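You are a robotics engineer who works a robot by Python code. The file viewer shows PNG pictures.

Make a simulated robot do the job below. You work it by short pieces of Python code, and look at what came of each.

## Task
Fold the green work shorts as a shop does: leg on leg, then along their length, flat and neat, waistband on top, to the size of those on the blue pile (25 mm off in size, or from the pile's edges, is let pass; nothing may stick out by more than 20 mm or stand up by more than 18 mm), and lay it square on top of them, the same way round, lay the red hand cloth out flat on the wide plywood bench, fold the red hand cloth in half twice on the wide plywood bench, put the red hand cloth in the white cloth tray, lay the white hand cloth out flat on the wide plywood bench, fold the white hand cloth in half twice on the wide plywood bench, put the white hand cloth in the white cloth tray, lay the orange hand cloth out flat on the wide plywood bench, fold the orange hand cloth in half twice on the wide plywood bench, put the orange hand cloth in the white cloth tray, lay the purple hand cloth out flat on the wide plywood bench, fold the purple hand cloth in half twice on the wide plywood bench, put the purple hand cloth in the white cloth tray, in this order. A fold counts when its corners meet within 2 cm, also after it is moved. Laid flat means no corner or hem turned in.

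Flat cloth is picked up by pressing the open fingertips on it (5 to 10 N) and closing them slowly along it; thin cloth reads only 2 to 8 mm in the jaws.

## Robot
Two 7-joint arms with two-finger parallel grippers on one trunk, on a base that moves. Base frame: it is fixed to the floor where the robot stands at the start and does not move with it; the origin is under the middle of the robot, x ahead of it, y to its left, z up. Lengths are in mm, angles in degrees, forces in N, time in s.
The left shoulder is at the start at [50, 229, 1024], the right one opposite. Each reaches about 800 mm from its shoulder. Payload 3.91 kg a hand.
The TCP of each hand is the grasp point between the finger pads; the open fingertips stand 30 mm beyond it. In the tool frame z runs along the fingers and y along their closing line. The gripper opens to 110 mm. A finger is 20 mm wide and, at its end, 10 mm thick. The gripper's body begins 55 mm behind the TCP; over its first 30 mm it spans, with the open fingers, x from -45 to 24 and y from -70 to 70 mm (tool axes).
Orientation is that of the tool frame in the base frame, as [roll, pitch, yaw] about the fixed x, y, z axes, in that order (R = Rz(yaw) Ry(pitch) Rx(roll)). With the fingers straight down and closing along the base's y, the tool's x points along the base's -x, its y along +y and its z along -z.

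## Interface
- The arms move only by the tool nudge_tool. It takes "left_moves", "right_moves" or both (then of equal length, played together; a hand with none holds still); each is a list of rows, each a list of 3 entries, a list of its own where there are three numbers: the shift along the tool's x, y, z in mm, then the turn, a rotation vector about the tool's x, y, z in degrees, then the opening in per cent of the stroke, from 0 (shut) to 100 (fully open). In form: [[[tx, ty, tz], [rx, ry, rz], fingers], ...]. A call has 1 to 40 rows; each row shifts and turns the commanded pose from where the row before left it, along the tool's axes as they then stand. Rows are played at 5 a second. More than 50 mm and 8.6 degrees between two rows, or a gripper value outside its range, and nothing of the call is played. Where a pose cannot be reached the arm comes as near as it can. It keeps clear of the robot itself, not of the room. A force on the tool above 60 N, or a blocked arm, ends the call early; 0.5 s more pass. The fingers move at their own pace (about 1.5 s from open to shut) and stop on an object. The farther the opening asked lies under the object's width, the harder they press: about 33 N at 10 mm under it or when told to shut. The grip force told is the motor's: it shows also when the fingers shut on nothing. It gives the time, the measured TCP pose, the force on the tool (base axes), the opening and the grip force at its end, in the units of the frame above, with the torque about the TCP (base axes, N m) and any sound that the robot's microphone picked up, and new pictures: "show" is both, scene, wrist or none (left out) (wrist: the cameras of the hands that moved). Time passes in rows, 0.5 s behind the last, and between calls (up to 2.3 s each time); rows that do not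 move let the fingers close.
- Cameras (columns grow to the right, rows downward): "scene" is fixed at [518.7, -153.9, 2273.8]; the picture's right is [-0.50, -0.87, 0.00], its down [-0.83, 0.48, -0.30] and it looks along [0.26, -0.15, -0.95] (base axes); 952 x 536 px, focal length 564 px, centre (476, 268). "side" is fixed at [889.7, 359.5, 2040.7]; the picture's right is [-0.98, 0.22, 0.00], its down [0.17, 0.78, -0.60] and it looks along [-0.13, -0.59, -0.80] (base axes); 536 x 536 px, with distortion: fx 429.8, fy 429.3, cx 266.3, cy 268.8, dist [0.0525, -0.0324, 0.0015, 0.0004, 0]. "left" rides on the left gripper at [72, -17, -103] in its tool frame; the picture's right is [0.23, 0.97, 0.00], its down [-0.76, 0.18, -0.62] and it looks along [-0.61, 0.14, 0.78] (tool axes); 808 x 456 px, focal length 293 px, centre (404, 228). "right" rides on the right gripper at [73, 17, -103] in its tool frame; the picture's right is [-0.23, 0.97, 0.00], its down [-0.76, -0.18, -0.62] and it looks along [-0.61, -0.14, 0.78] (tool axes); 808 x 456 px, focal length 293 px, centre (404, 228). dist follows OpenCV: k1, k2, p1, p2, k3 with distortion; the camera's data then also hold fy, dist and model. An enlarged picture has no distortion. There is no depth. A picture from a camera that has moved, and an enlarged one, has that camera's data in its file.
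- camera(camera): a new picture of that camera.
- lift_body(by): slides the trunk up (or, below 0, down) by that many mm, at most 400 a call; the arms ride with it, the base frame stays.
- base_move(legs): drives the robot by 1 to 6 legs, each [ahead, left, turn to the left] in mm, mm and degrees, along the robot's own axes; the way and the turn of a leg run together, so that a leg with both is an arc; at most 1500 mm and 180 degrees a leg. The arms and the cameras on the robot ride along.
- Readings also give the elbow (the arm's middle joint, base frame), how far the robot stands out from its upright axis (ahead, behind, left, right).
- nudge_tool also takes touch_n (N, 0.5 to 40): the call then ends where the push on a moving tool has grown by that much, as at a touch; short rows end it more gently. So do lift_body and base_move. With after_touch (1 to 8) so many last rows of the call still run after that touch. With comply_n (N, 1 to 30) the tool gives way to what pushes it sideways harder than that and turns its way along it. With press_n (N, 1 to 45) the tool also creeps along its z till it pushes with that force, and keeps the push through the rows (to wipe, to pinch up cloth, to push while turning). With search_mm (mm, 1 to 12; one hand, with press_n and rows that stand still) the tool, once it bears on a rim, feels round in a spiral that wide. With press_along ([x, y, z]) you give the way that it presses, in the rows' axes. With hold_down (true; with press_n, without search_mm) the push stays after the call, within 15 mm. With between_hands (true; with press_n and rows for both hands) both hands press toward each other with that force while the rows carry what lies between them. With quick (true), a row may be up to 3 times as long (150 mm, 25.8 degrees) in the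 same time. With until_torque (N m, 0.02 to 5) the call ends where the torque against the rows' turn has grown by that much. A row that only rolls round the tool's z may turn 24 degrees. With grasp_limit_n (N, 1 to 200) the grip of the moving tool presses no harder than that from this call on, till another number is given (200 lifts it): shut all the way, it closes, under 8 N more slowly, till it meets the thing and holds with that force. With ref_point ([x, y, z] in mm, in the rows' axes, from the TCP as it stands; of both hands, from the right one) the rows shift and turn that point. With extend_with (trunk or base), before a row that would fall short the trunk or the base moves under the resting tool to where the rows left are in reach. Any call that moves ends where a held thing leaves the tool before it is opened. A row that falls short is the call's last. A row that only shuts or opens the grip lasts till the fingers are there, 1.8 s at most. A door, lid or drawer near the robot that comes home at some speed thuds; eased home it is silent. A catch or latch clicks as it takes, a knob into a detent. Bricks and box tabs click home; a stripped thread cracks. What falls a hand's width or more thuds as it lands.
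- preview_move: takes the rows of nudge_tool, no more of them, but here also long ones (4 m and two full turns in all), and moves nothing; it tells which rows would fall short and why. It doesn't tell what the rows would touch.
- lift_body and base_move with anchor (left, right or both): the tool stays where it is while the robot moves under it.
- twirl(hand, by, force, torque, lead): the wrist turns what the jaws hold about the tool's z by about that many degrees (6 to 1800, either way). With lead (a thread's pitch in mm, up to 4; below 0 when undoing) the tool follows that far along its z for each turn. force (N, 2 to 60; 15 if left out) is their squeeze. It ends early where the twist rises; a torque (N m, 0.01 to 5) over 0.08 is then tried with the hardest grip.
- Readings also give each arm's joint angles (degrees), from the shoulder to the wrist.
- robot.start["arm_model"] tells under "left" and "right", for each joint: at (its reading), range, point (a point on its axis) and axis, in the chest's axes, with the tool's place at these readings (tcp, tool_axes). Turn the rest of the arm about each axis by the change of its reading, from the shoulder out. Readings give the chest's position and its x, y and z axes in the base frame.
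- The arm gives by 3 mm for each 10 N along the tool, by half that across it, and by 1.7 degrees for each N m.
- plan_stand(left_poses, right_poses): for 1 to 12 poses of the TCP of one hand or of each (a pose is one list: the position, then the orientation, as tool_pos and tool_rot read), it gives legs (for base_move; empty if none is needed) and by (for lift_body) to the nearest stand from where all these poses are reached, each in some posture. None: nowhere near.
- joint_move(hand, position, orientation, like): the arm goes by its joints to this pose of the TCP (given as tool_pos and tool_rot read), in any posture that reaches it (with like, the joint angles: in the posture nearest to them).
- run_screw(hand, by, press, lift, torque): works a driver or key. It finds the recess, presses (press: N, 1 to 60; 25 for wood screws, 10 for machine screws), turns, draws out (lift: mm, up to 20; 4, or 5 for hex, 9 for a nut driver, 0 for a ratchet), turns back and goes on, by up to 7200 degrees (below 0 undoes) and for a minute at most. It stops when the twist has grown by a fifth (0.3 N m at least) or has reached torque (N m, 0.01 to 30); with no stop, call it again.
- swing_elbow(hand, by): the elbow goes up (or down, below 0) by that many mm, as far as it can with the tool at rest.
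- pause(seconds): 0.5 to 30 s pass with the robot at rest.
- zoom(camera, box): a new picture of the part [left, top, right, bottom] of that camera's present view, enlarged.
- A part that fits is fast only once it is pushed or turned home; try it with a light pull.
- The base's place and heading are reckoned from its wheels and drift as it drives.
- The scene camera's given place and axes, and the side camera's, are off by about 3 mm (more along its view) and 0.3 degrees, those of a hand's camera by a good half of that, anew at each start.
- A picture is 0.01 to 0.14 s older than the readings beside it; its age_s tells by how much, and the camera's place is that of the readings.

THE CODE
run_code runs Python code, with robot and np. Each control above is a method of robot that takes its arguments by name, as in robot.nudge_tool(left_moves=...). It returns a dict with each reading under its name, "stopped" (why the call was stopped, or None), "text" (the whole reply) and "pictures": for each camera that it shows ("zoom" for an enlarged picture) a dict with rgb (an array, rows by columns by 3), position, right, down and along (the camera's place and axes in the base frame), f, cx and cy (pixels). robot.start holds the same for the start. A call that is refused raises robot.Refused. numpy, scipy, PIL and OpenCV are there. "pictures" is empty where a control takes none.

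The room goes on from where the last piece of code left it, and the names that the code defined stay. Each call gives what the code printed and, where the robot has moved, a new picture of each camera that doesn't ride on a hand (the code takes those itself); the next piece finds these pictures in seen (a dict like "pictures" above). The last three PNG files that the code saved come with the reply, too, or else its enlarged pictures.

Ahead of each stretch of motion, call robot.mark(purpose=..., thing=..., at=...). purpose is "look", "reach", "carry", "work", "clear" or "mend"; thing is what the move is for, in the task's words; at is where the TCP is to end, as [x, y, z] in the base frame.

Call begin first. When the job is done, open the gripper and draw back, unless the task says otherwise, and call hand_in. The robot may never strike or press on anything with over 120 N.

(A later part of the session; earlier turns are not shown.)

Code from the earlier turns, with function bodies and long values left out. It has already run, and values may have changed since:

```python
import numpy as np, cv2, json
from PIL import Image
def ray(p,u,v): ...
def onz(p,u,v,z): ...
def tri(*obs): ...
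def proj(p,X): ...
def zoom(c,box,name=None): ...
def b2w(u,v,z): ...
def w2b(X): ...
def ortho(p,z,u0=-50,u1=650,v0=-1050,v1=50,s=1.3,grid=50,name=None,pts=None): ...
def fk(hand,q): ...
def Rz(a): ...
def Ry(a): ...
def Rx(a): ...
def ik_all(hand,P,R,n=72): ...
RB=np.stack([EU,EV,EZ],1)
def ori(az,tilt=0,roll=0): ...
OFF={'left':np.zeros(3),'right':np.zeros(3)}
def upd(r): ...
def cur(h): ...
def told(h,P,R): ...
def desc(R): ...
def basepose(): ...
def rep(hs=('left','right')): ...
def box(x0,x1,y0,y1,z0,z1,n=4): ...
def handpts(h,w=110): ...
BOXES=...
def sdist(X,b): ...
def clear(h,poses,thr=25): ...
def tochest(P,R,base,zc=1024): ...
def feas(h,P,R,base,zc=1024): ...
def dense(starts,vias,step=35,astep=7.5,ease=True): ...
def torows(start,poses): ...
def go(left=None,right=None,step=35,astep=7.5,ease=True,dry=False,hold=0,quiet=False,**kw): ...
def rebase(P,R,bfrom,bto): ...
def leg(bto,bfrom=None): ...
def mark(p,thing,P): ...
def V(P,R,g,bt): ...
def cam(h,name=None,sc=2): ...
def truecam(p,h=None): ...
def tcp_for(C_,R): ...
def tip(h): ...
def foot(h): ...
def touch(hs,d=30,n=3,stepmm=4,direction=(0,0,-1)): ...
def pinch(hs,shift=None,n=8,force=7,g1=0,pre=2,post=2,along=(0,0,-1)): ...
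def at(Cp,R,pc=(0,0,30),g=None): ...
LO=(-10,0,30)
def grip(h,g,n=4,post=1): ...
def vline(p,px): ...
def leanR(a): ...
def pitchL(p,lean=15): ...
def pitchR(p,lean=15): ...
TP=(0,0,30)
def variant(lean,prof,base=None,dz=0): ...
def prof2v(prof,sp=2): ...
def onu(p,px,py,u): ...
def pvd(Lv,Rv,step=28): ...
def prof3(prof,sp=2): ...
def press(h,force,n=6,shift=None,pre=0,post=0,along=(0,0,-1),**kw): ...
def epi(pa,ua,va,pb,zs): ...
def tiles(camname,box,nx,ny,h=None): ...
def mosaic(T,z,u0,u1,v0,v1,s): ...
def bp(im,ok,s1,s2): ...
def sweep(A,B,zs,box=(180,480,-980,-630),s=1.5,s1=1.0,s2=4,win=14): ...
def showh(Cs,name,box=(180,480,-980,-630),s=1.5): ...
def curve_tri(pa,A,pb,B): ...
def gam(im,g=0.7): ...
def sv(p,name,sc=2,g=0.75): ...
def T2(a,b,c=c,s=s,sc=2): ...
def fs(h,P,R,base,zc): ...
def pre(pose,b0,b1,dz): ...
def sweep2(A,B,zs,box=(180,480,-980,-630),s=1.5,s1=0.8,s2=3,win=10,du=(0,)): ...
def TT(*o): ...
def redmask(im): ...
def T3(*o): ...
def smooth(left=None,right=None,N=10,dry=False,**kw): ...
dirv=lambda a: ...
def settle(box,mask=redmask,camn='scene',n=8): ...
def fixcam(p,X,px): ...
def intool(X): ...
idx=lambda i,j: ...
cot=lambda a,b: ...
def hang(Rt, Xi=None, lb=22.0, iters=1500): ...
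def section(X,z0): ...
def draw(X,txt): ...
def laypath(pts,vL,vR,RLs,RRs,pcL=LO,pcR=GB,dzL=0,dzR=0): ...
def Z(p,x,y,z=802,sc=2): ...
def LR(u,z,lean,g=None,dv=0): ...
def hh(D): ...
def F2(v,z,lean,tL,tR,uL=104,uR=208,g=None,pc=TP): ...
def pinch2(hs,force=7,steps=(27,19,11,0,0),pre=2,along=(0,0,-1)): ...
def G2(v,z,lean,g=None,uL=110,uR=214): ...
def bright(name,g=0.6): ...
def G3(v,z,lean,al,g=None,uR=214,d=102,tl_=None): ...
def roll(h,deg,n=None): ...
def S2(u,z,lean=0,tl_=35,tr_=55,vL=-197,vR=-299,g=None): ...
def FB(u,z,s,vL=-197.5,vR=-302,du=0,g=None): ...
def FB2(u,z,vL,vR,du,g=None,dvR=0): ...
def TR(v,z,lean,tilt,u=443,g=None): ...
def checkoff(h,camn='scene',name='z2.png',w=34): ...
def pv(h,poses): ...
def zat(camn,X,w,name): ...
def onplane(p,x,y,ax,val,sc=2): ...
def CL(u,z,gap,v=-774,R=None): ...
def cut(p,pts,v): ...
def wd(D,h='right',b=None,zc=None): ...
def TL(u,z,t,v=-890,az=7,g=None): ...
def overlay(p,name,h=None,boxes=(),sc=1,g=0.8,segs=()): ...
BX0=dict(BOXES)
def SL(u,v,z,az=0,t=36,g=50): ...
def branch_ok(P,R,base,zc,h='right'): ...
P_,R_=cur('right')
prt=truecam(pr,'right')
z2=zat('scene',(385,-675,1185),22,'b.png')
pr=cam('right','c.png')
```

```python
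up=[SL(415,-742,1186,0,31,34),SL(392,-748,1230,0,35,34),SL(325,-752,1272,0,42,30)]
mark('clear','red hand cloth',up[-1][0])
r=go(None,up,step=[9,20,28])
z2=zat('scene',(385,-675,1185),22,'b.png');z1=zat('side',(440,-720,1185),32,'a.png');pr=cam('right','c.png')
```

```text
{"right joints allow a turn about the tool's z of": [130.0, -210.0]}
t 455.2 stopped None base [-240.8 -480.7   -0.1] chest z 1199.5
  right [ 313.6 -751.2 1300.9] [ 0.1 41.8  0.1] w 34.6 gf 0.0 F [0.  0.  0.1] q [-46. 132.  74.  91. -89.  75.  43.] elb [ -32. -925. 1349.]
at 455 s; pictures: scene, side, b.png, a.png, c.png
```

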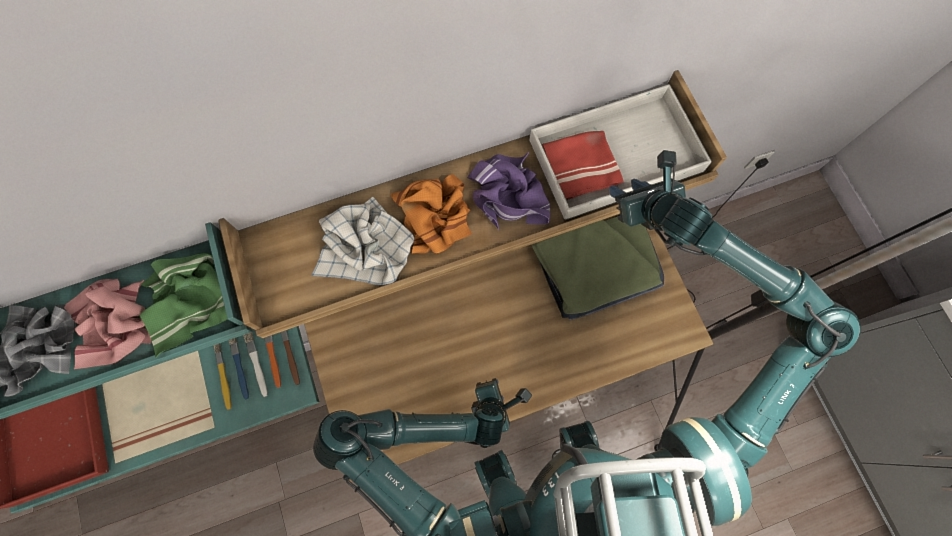

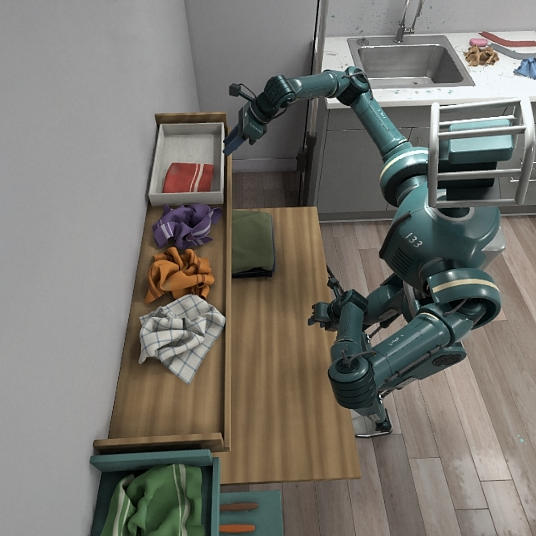

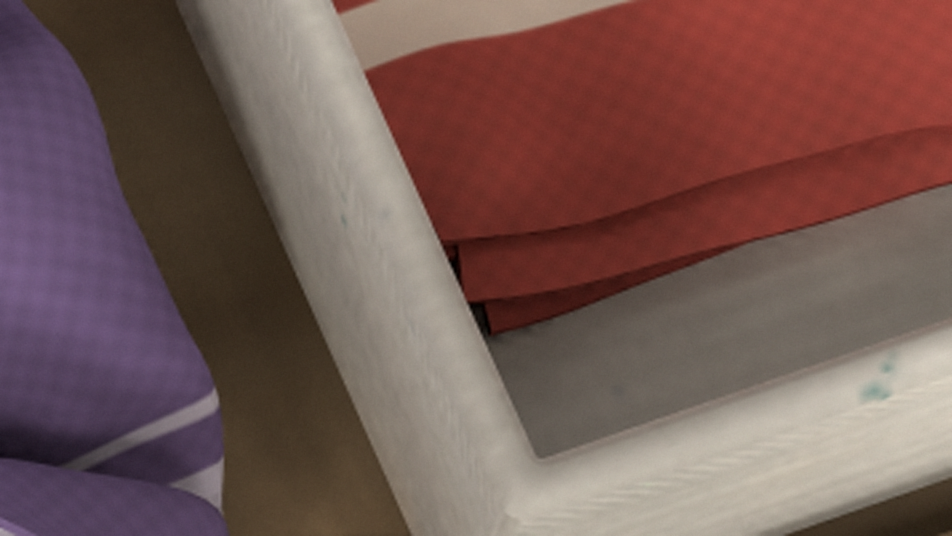

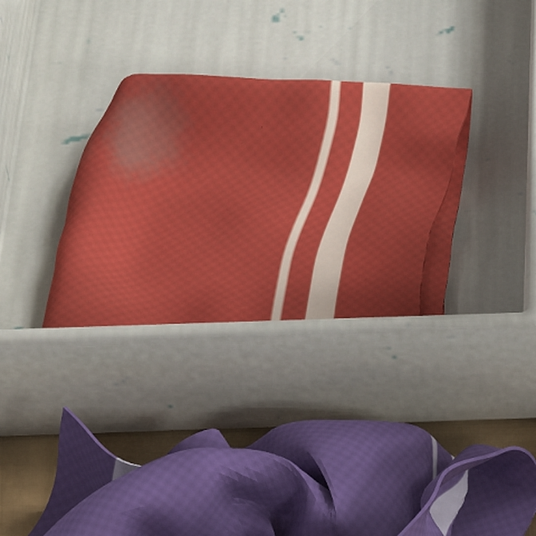

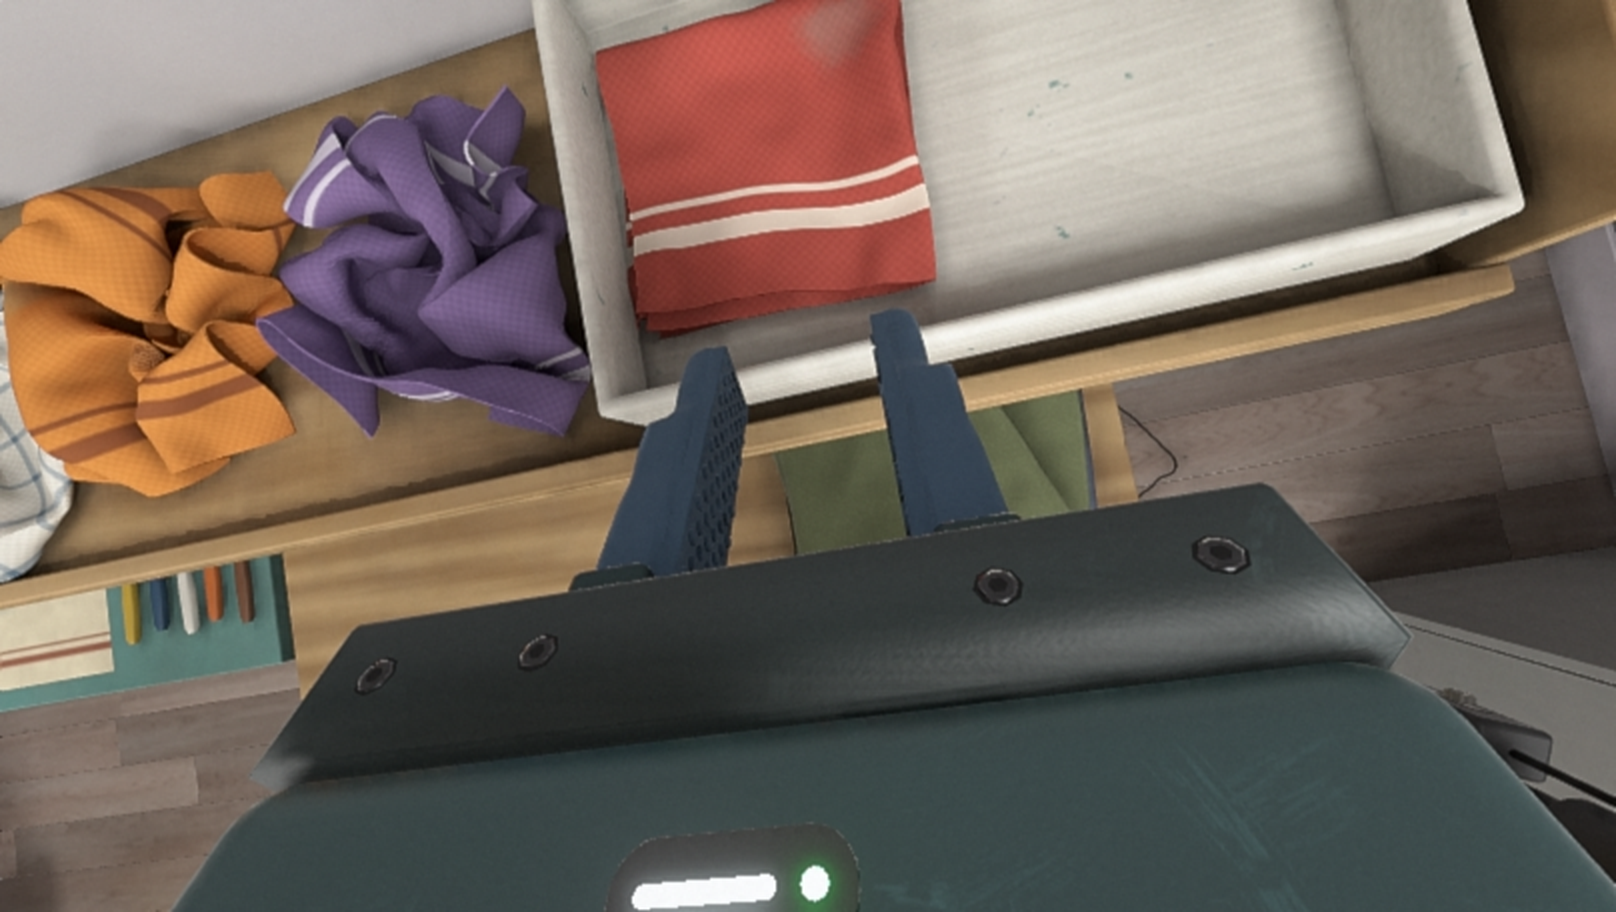

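```python
zz=zoom('right',[295,135,365,175]);zt=truecam(zz,'right');Image.fromarray((255*(zz['rgb']/255.)**0.6).astype(np.uint8)).save('a.png')
print(Z(z2,492,335,1180,1),Z(z2,467,302,1184,1))
zo=zoom('right',[0,30,310,260],'b.png')
```

```text
[ 377.1 -674.9 1180. ] [ 381.1 -672.4 1184. ]
at 455 s; pictures: a.png, b.png
```

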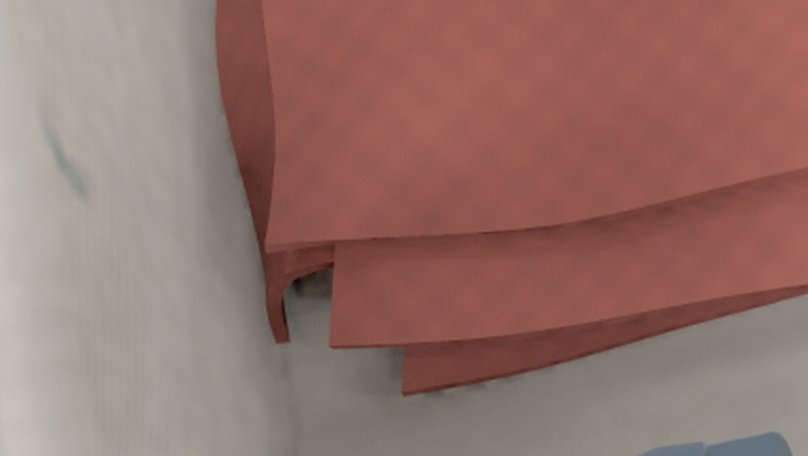

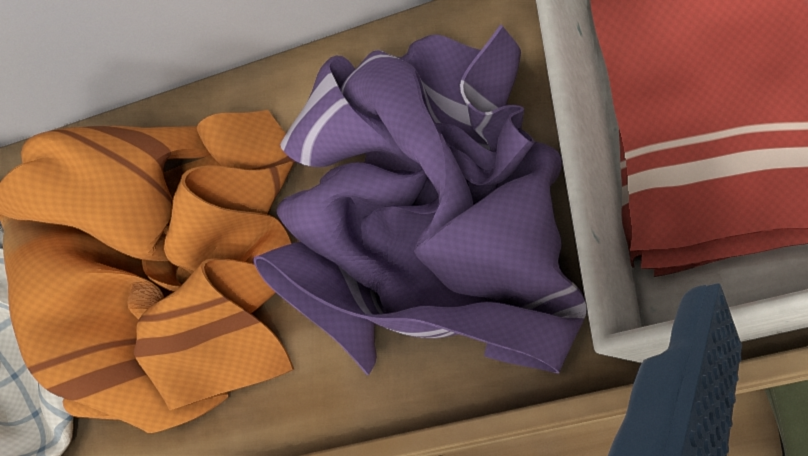

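```python
off=np.array([-5.5,-5,11.5])
zt2=dict(zt);zt2['position']=np.array(zt['position'])+RB@off
L3=T3((zt2,403,395,1),(z2,492,335,1));L2=T3((zt2,330,347,1),(z2,467,302,1));print(L3,L2)
L4=Z(zt2,283,342,1177.3,1);print('L4',L4,[Z(zt2,266,250,z,1) for z in(1186,1190,1194)])
print('L1 hem',Z(z2,445,240,1190,1),Z(z2,445,240,1194,1))
```

```text
(array([ 377.7, -675.4, 1178.5]), [0.0, 0.0]) (array([ 380.9, -672.2, 1184.6]), [0.0, 0.0])
L4 [ 384.8 -665.3 1177.3] [array([ 389.5, -668.7, 1186. ]), array([ 387.9, -670.3, 1190. ]), array([ 386.4, -672. , 1194. ])]
L1 hem [ 388.1 -671.2 1190. ] [ 386.6 -669.9 1194. ]
at 455 s; pictures: none, as the robot has not moved
```

```python
BOXES.update(BX0)
BOXES['orange']=([365,-490,1160],[530,-320,1222])
mark('reach','white hand cloth',at((425,-154,1165),ori(-65,42),LO)[0])
r=upd(robot.base_move(legs=[leg((-256,-345,0))]));rep();print(basepose())
zs=zoom('scene',[300,185,430,300],'a.png');zd=zoom('side',[130,285,232,387],'b.png')
print('corner',T3((zs,228,421,1),(zd,308,523,1)))
print('front hem',Z(zs,370,433,1170,1),Z(zs,497,455,1170,1),'back hem',Z(zs,258,357,1170,1),Z(zs,280,297,1172,1))
```

```text
t 457.3 stopped None base [-261.7 -343.1    0.4] chest z 1199.7
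  left [  53.2 -275.8  902.3] [-34.2  25.8  58.6] w 31.4 gf 0.2 F [-0.5  0.1 -1.3] q [  93.   35. -125.  138. -143.   61.   27.] elb [  49.   50. 1202.]
  right [ 298.9 -615.  1300.6] [ 0.3 41.7  0.1] w 34.6 gf 0.0 F [0.1 0.2 0.2] q [-46. 132.  74.  91. -89.  75.  43.] elb [ -47. -790. 1349.]
[-261.7 -343.1    0.4]
corner (array([ 407.9, -122.8, 1162.2]), [0.3, 0.3])
front hem [ 378.6 -181.3 1170. ] [ 349.9 -230.6 1170. ] back hem [ 429.2 -144.5 1170. ] [ 452.1 -161.5 1172. ]
at 457 s; pictures: scene, side, a.png, b.png
```

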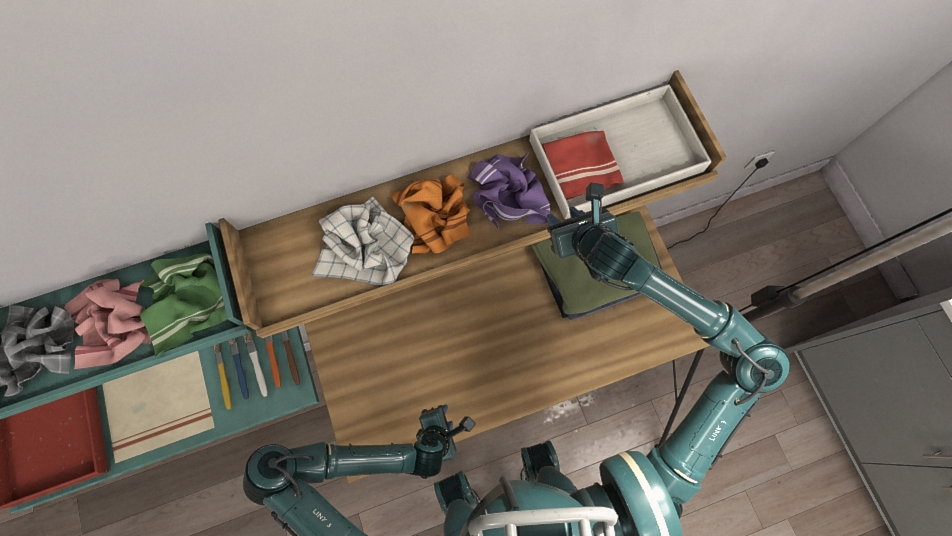

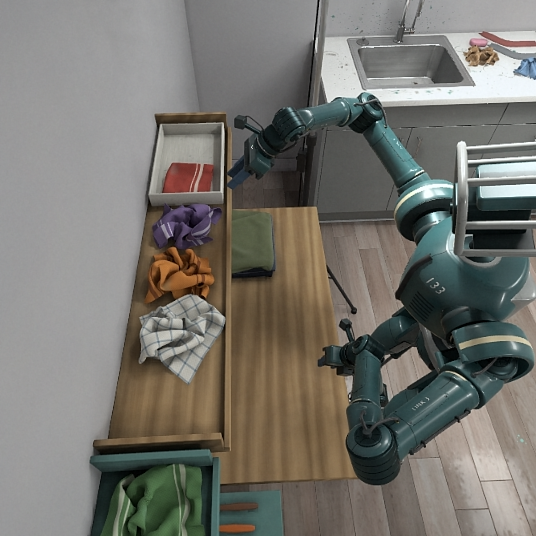

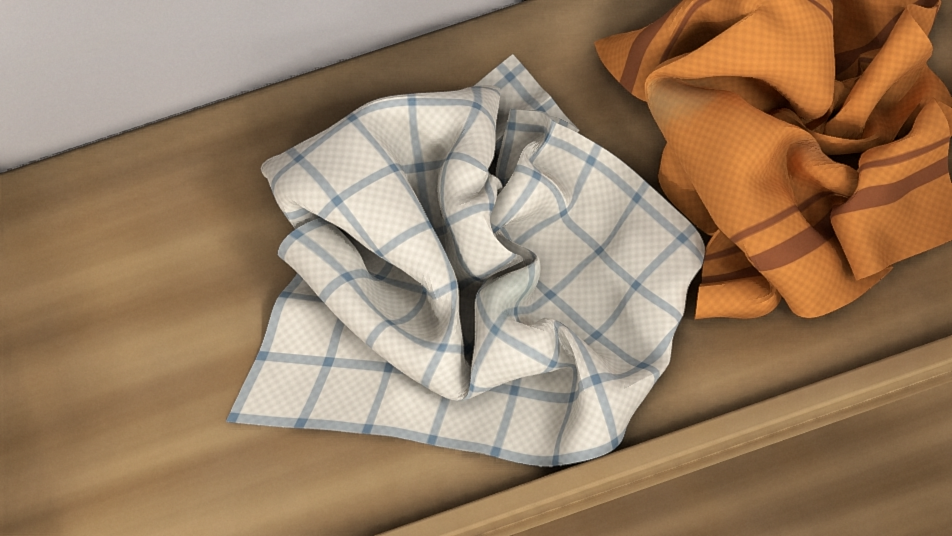

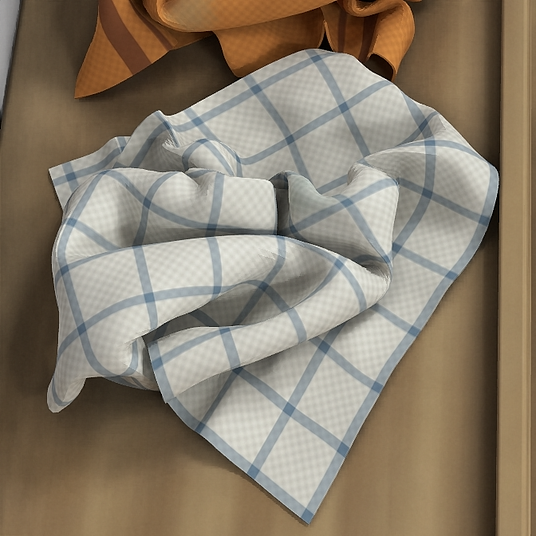

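```python
RpW=ori(-62,45)
Lv=[at((150,-235,990),ori(-36,32,40),LO,28),at((235,-180,1160),ori(-42,38,20),LO,26),at((305,-140,1245),ori(-52,43,6),LO,25),at((398,-135,1200),RpW,LO,25)]
Rv=[at((235,-630,1250),ori(18,48),LO,32),at((170,-630,1190),ori(40,58),TP,36),at((130,-610,1130),ori(60,70),TP,40),at((115,-580,1090),ori(75,80),TP,45)]
D=go(Lv,Rv,step=36,astep=8,dry=True);print(wd(D,'left'),wd(D,'right'),min(hh(D)))
pv('right',Rv+[at((200,-350,1050),ori(70,80)),at((200,-490,900),ori(90,15)),at((330,-480,1066),ori(0,50,90))])
```

```text
rows 18 {'left': {('body', 'sideL'): (14, 17)}, 'right': {}}
every row is in reach
[261, 261, 264, 269, 277, 289, 302, 318, 337, 359, 383, 416, 451, 481, 509, 538, 566, 576] [447, 428, 409, 391, 376, 362, 349, 338, 329, 320, 314, 312, 313, 319, 328, 338, 349, 353] 323
every row is in reach
at 457 s; pictures: scene, side
```

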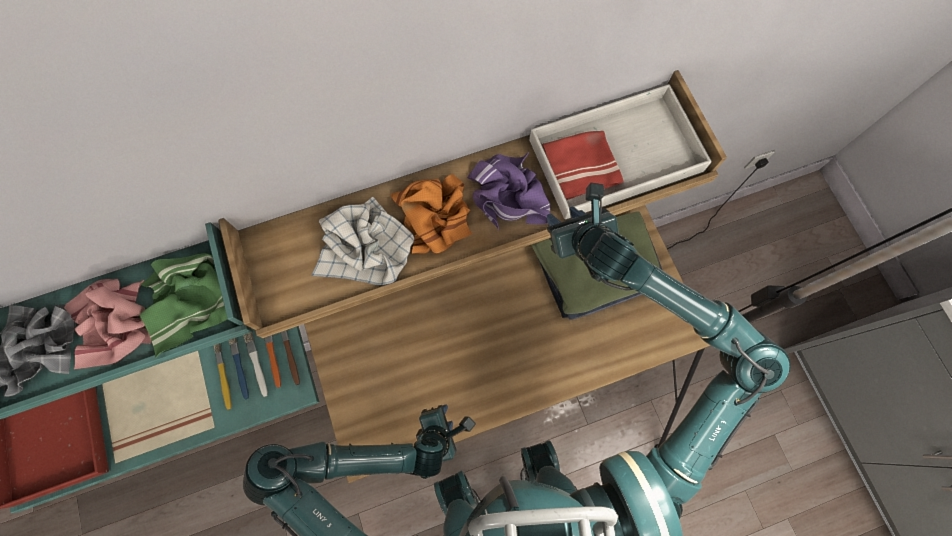

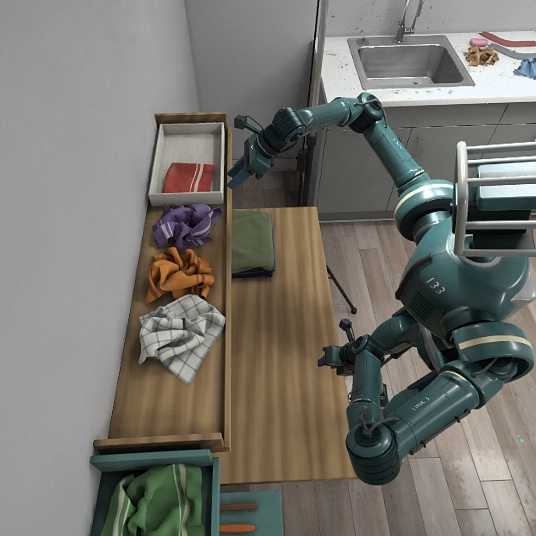

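```python
RpW=ori(-57,39)
print(clear('left',[at((411,-151,1161),RpW,LO,25)],40),wd({'left':[at((411,-151,1161),RpW,LO,25)]},'left'))
Lv=[at((150,-235,990),ori(-36,32,40),LO,28),at((235,-185,1160),ori(-42,36,20),LO,26),at((310,-150,1240),ori(-50,39,6),LO,25),at((402,-146,1195),RpW,LO,25)]
D=go(Lv,Rv,step=36,astep=8,dry=True)
mark('reach','white hand cloth',at((411,-151,1162),RpW,LO)[0])
r=go(Lv,Rv,step=36,astep=8)
pl=cam('left','a.png');z2=checkoff('left','scene','b.png',w=50);z1=checkoff('left','side','c.png',w=34)
```

```text
{('fing', 'shelf'): (6, 0), ('body', 'sideL'): (16, 0), ('body', 'tealshelf'): (37, 0), ('body', 'lip'): (37, 0)} [574]
rows 18 {'left': {}, 'right': {}}
every row is in reach
{"left joints allow a turn about the tool's z of": [130.0, -230.0], "right joints allow a turn about the tool's z of": [260.0, -120.0]}
t 461.5 stopped None base [-261.7 -342.9    0.4] chest z 1199.4
  left [ 396.5 -136.8 1224. ] [-57.1  38.8   0. ] w 28.3 gf 0.1 F [-0.4  0.9 -1.4] q [110.  31. -97.  44. -54.  76. -44.] elb [  47.   25. 1292.]
  right [ 107.8 -608.4 1095.4] [74.9 80.   0.1] w 50.6 gf 0.0 F [-0.4  0.2  0.1] q [-34.  80.  26. 118. -22.  52. -86.] elb [-223. -880. 1150.]
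at 462 s; pictures: scene, side, a.png, b.png, c.png
```

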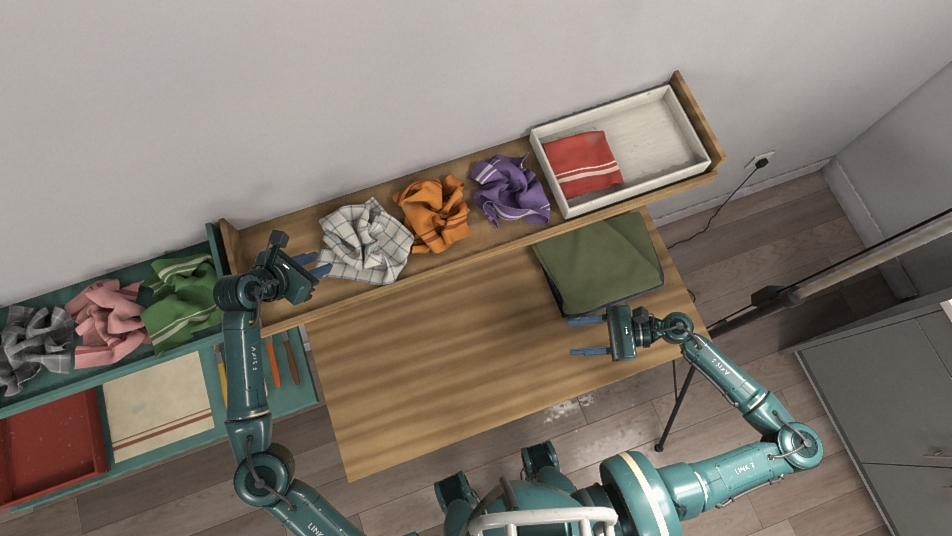

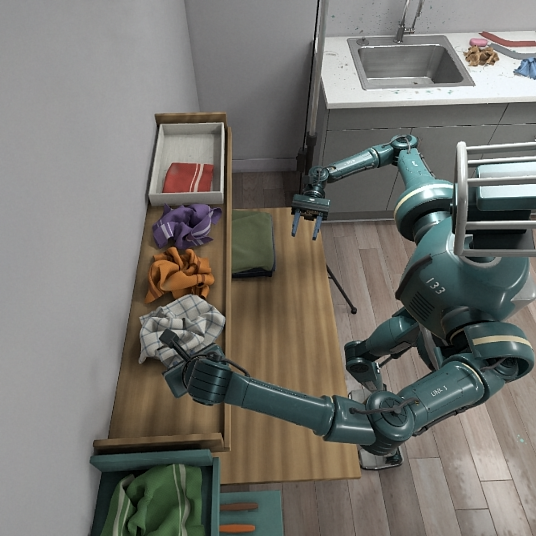

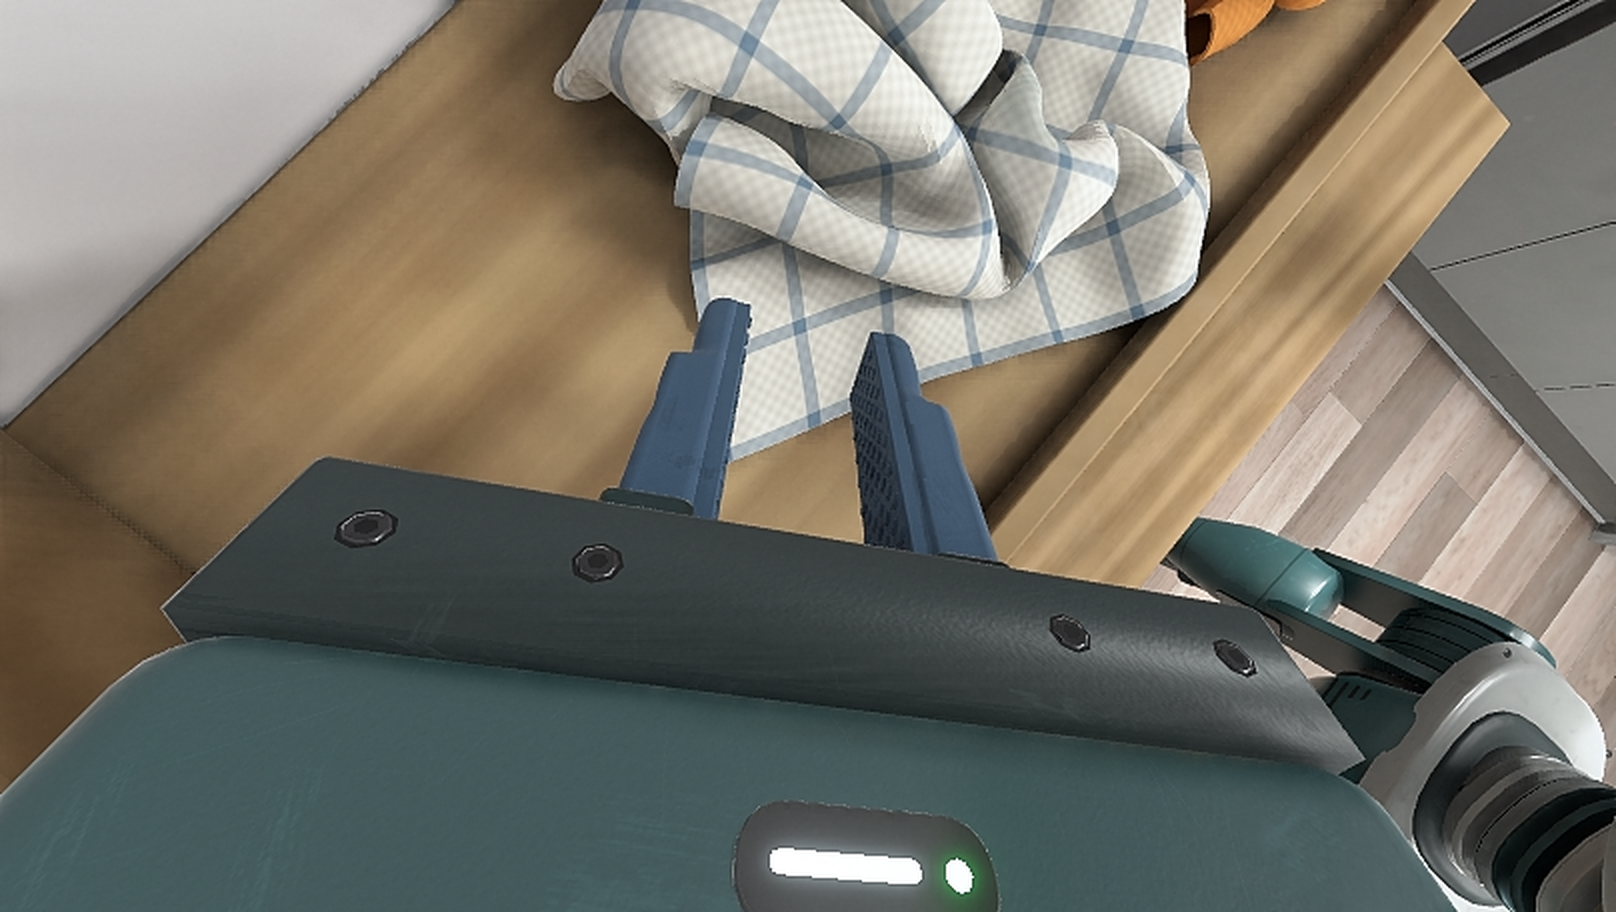

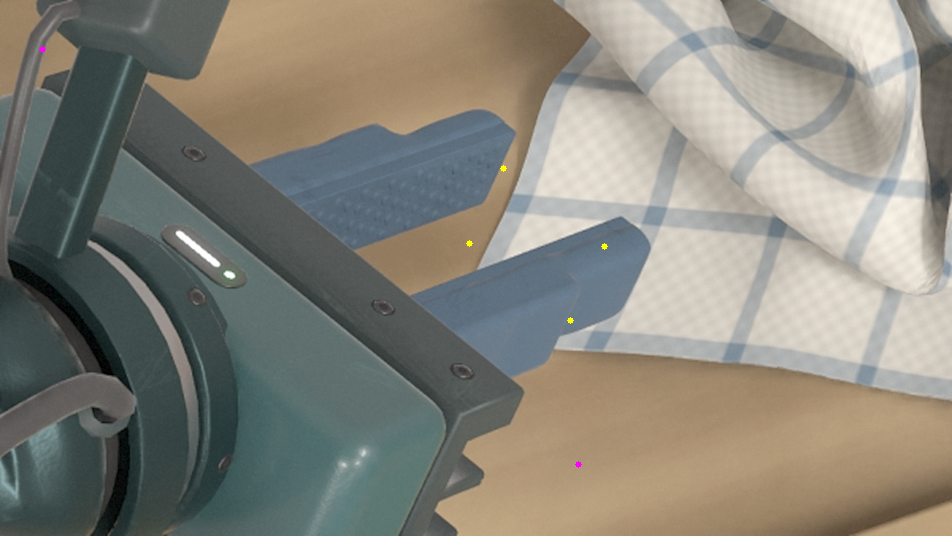

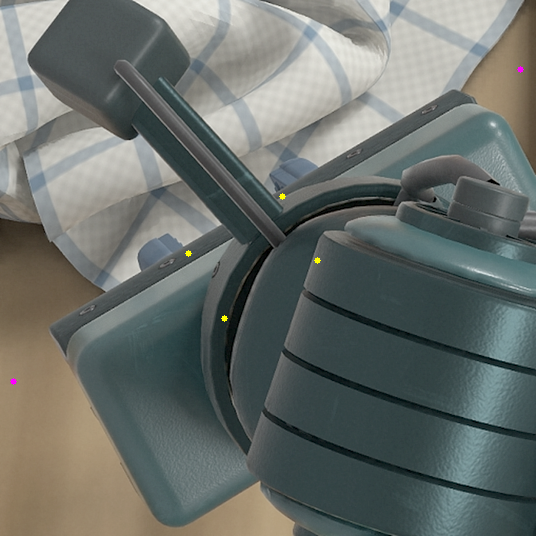

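```python
plt_=truecam(pl,'left')
F=np.array([Z(plt_,*q,1161) for q in[(733,461),(815,427),(975,366)]]);Bk=np.array([Z(plt_,697,320,1163),Z(plt_,691,268,1166)]);print(F,Bk)
print('lip',Z(plt_,1000,510,1168),Z(plt_,1440,10,1168),'wall/shelf',Z(plt_,10,428,1160),Z(plt_,455,5,1160),'sidewall',Z(plt_,195,575,1160))
print('grid x',Z(plt_,801,326,1162),T3((zs,330,362,1),(zd,290,411,1)))
overlay(plt_,'a.png','left',segs=[((408,-123,1161),(379,-181,1161)),((408,-123,1161),(450,-158,1163))],sc=2)
```

```text
[[ 400.9 -120.4 1161. ]
 [ 389.1 -146.5 1161. ]
 [ 363.7 -199.2 1161. ]] [[ 439.2 -144.8 1163. ]
 [ 450.8 -154.7 1166. ]]
lip [ 326.6 -168.1 1168. ] [ 326.6 -416.8 1168. ] wall/shelf [ 549.8    6.8 1160. ] [ 554.  -163.3 1160. ] sidewall [ 489.3    6.9 1160. ]
grid x [ 414.8 -166.8 1162. ] (array([ 418.7, -172.5, 1161.8]), [0.6, 0.6])
at 462 s; pictures: a.png
```

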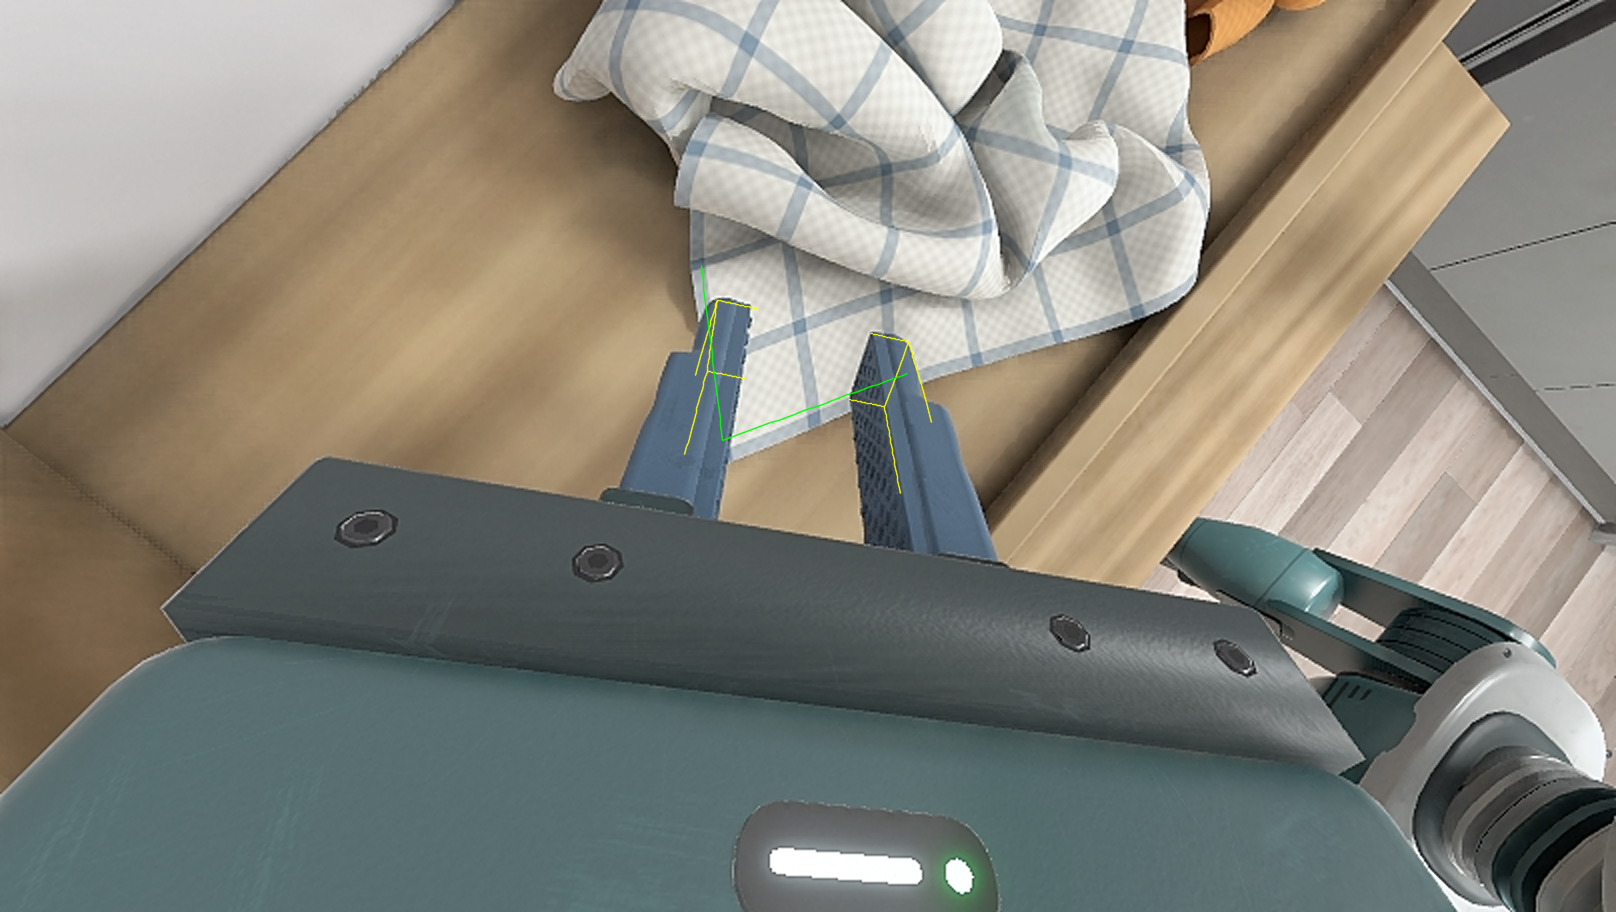

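```python
OFF['left']=OFF['left']+np.array([4,-6,0.])
r=go([at((411.5,-150,1169),RpW,LO,25)],None,step=14,quiet=True)
r=touch('left',d=16,n=3,stepmm=3);P_,R_=cur('left');print(P_+R_@LO)
pl0=cam('left','a.png')
r=pinch2('left',force=7,steps=(19,12,0,0),pre=1)
pl=cam('left','b.png');z2=zat('scene',(411,-150,1165),35,'c.png')
```

```text
{"left joints allow a turn about the tool's z of": [130.0, -230.0]}
[ 411.  -150.3 1161. ]
{'left_mean force': [0.26, 0.36, 6.93], 'right_mean force': [-0.2, 0.37, 0.33]}
t 470.6 stopped None base [-261.7 -342.9    0.4] chest z 1199.1
  left [ 404.1 -141.3 1190.2] [-56.4  39.9   0.6] w 2.9 gf 8.1 F [1.1 0.6 7.3] q [106.  33. -96.  48. -55.  71. -44.] elb [  46.   38. 1274.]
left LO [ 410.6 -150.8 1160.8] tip [ 414.7 -157.3 1167.2]
at 471 s; pictures: scene, side, a.png, b.png, c.png
```

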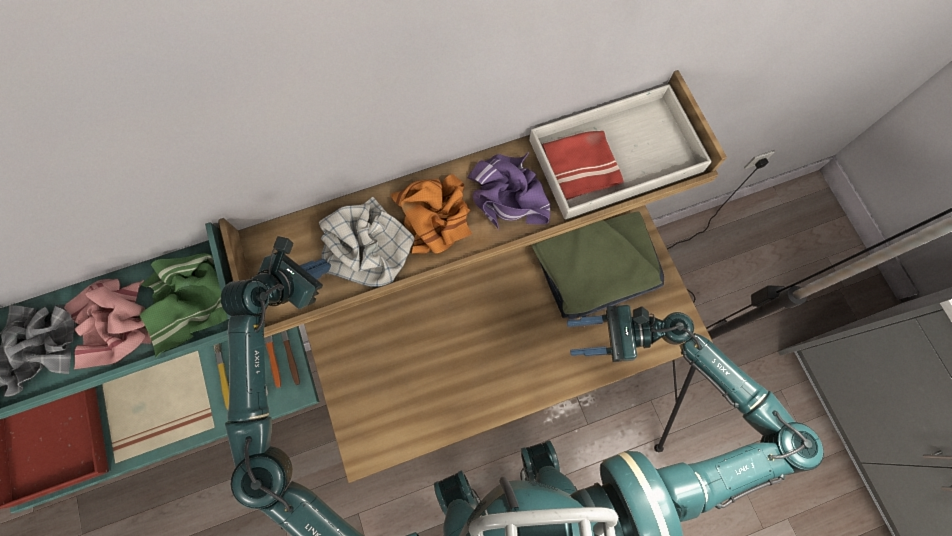

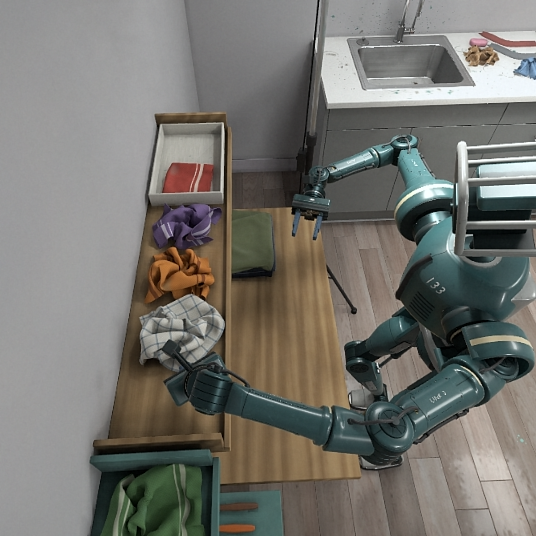

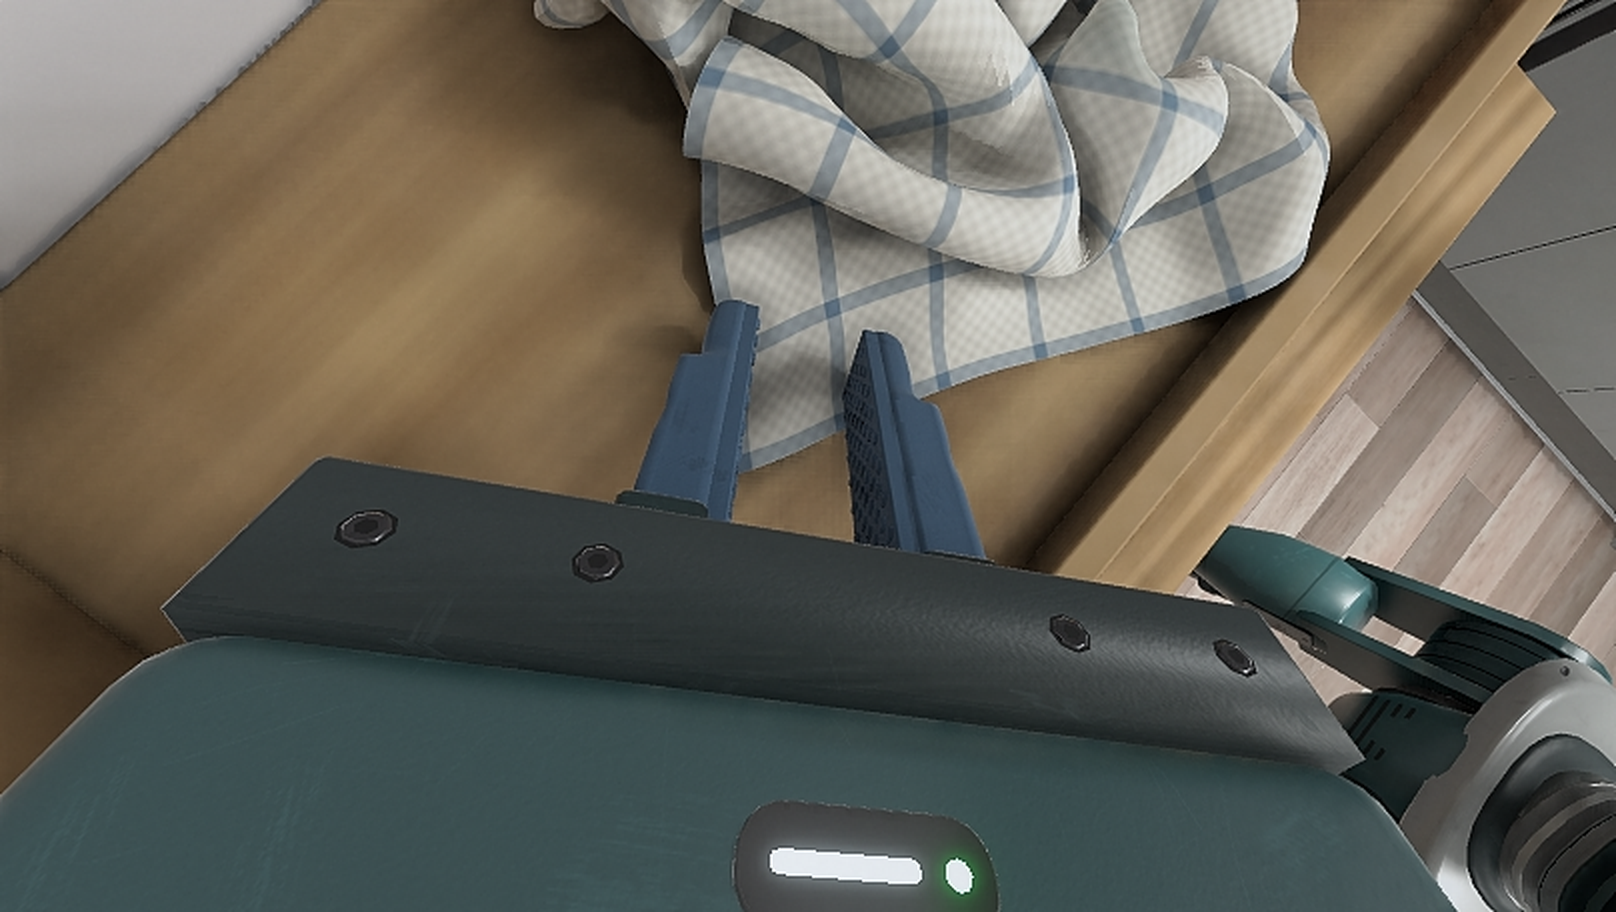

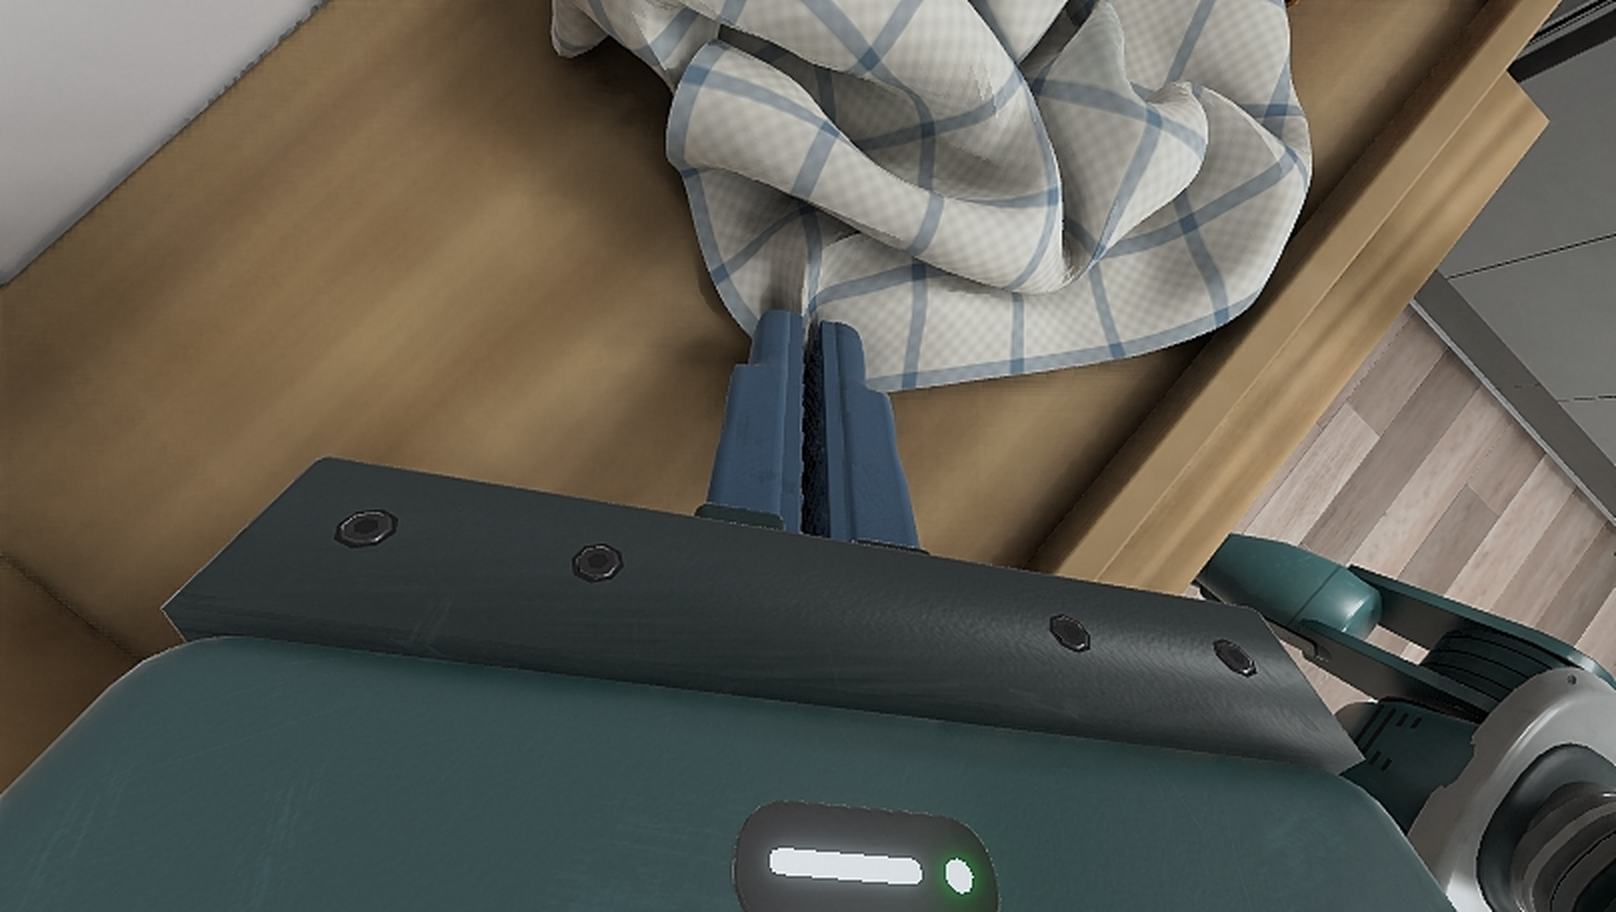

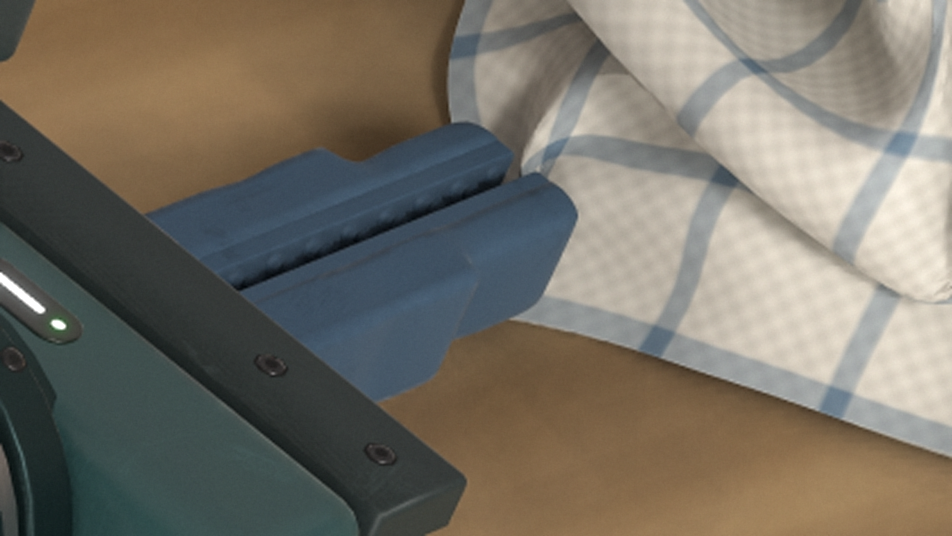

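```python
r=grip('left',0,1,1);rep(['left'])
Lv=[at((408,-152,1200),RpW,LO),at((385,-165,1290),ori(-48,42),LO),at((325,-200,1385),ori(-35,45),LO),at((235,-245,1395),ori(-20,45),LO),at((185,-275,1310),ori(-10,42),LO)]
D=go(Lv,None,step=[14,28,32,30,26],dry=True);print(wd(D,'left'))
```

```text
t 471.1 stopped None base [-261.7 -342.9    0.4] chest z 1199.1
  left [ 404.1 -141.3 1190.2] [-56.4  39.9   0.6] w 2.9 gf 7.8 F [0.7 0.6 7.5] q [106.  33. -96.  48. -55.  71. -44.] elb [  46.   38. 1274.]
rows 19 {'left': {('fing', 'shelf'): (9, 0), ('body', 'sideL'): (16, 0)}}
every row is in reach
[572, 575, 579, 581, 578, 574, 570, 566, 561, 553, 538, 518, 498, 482, 472, 455, 434, 414, 407]
at 471 s; pictures: scene, side
```

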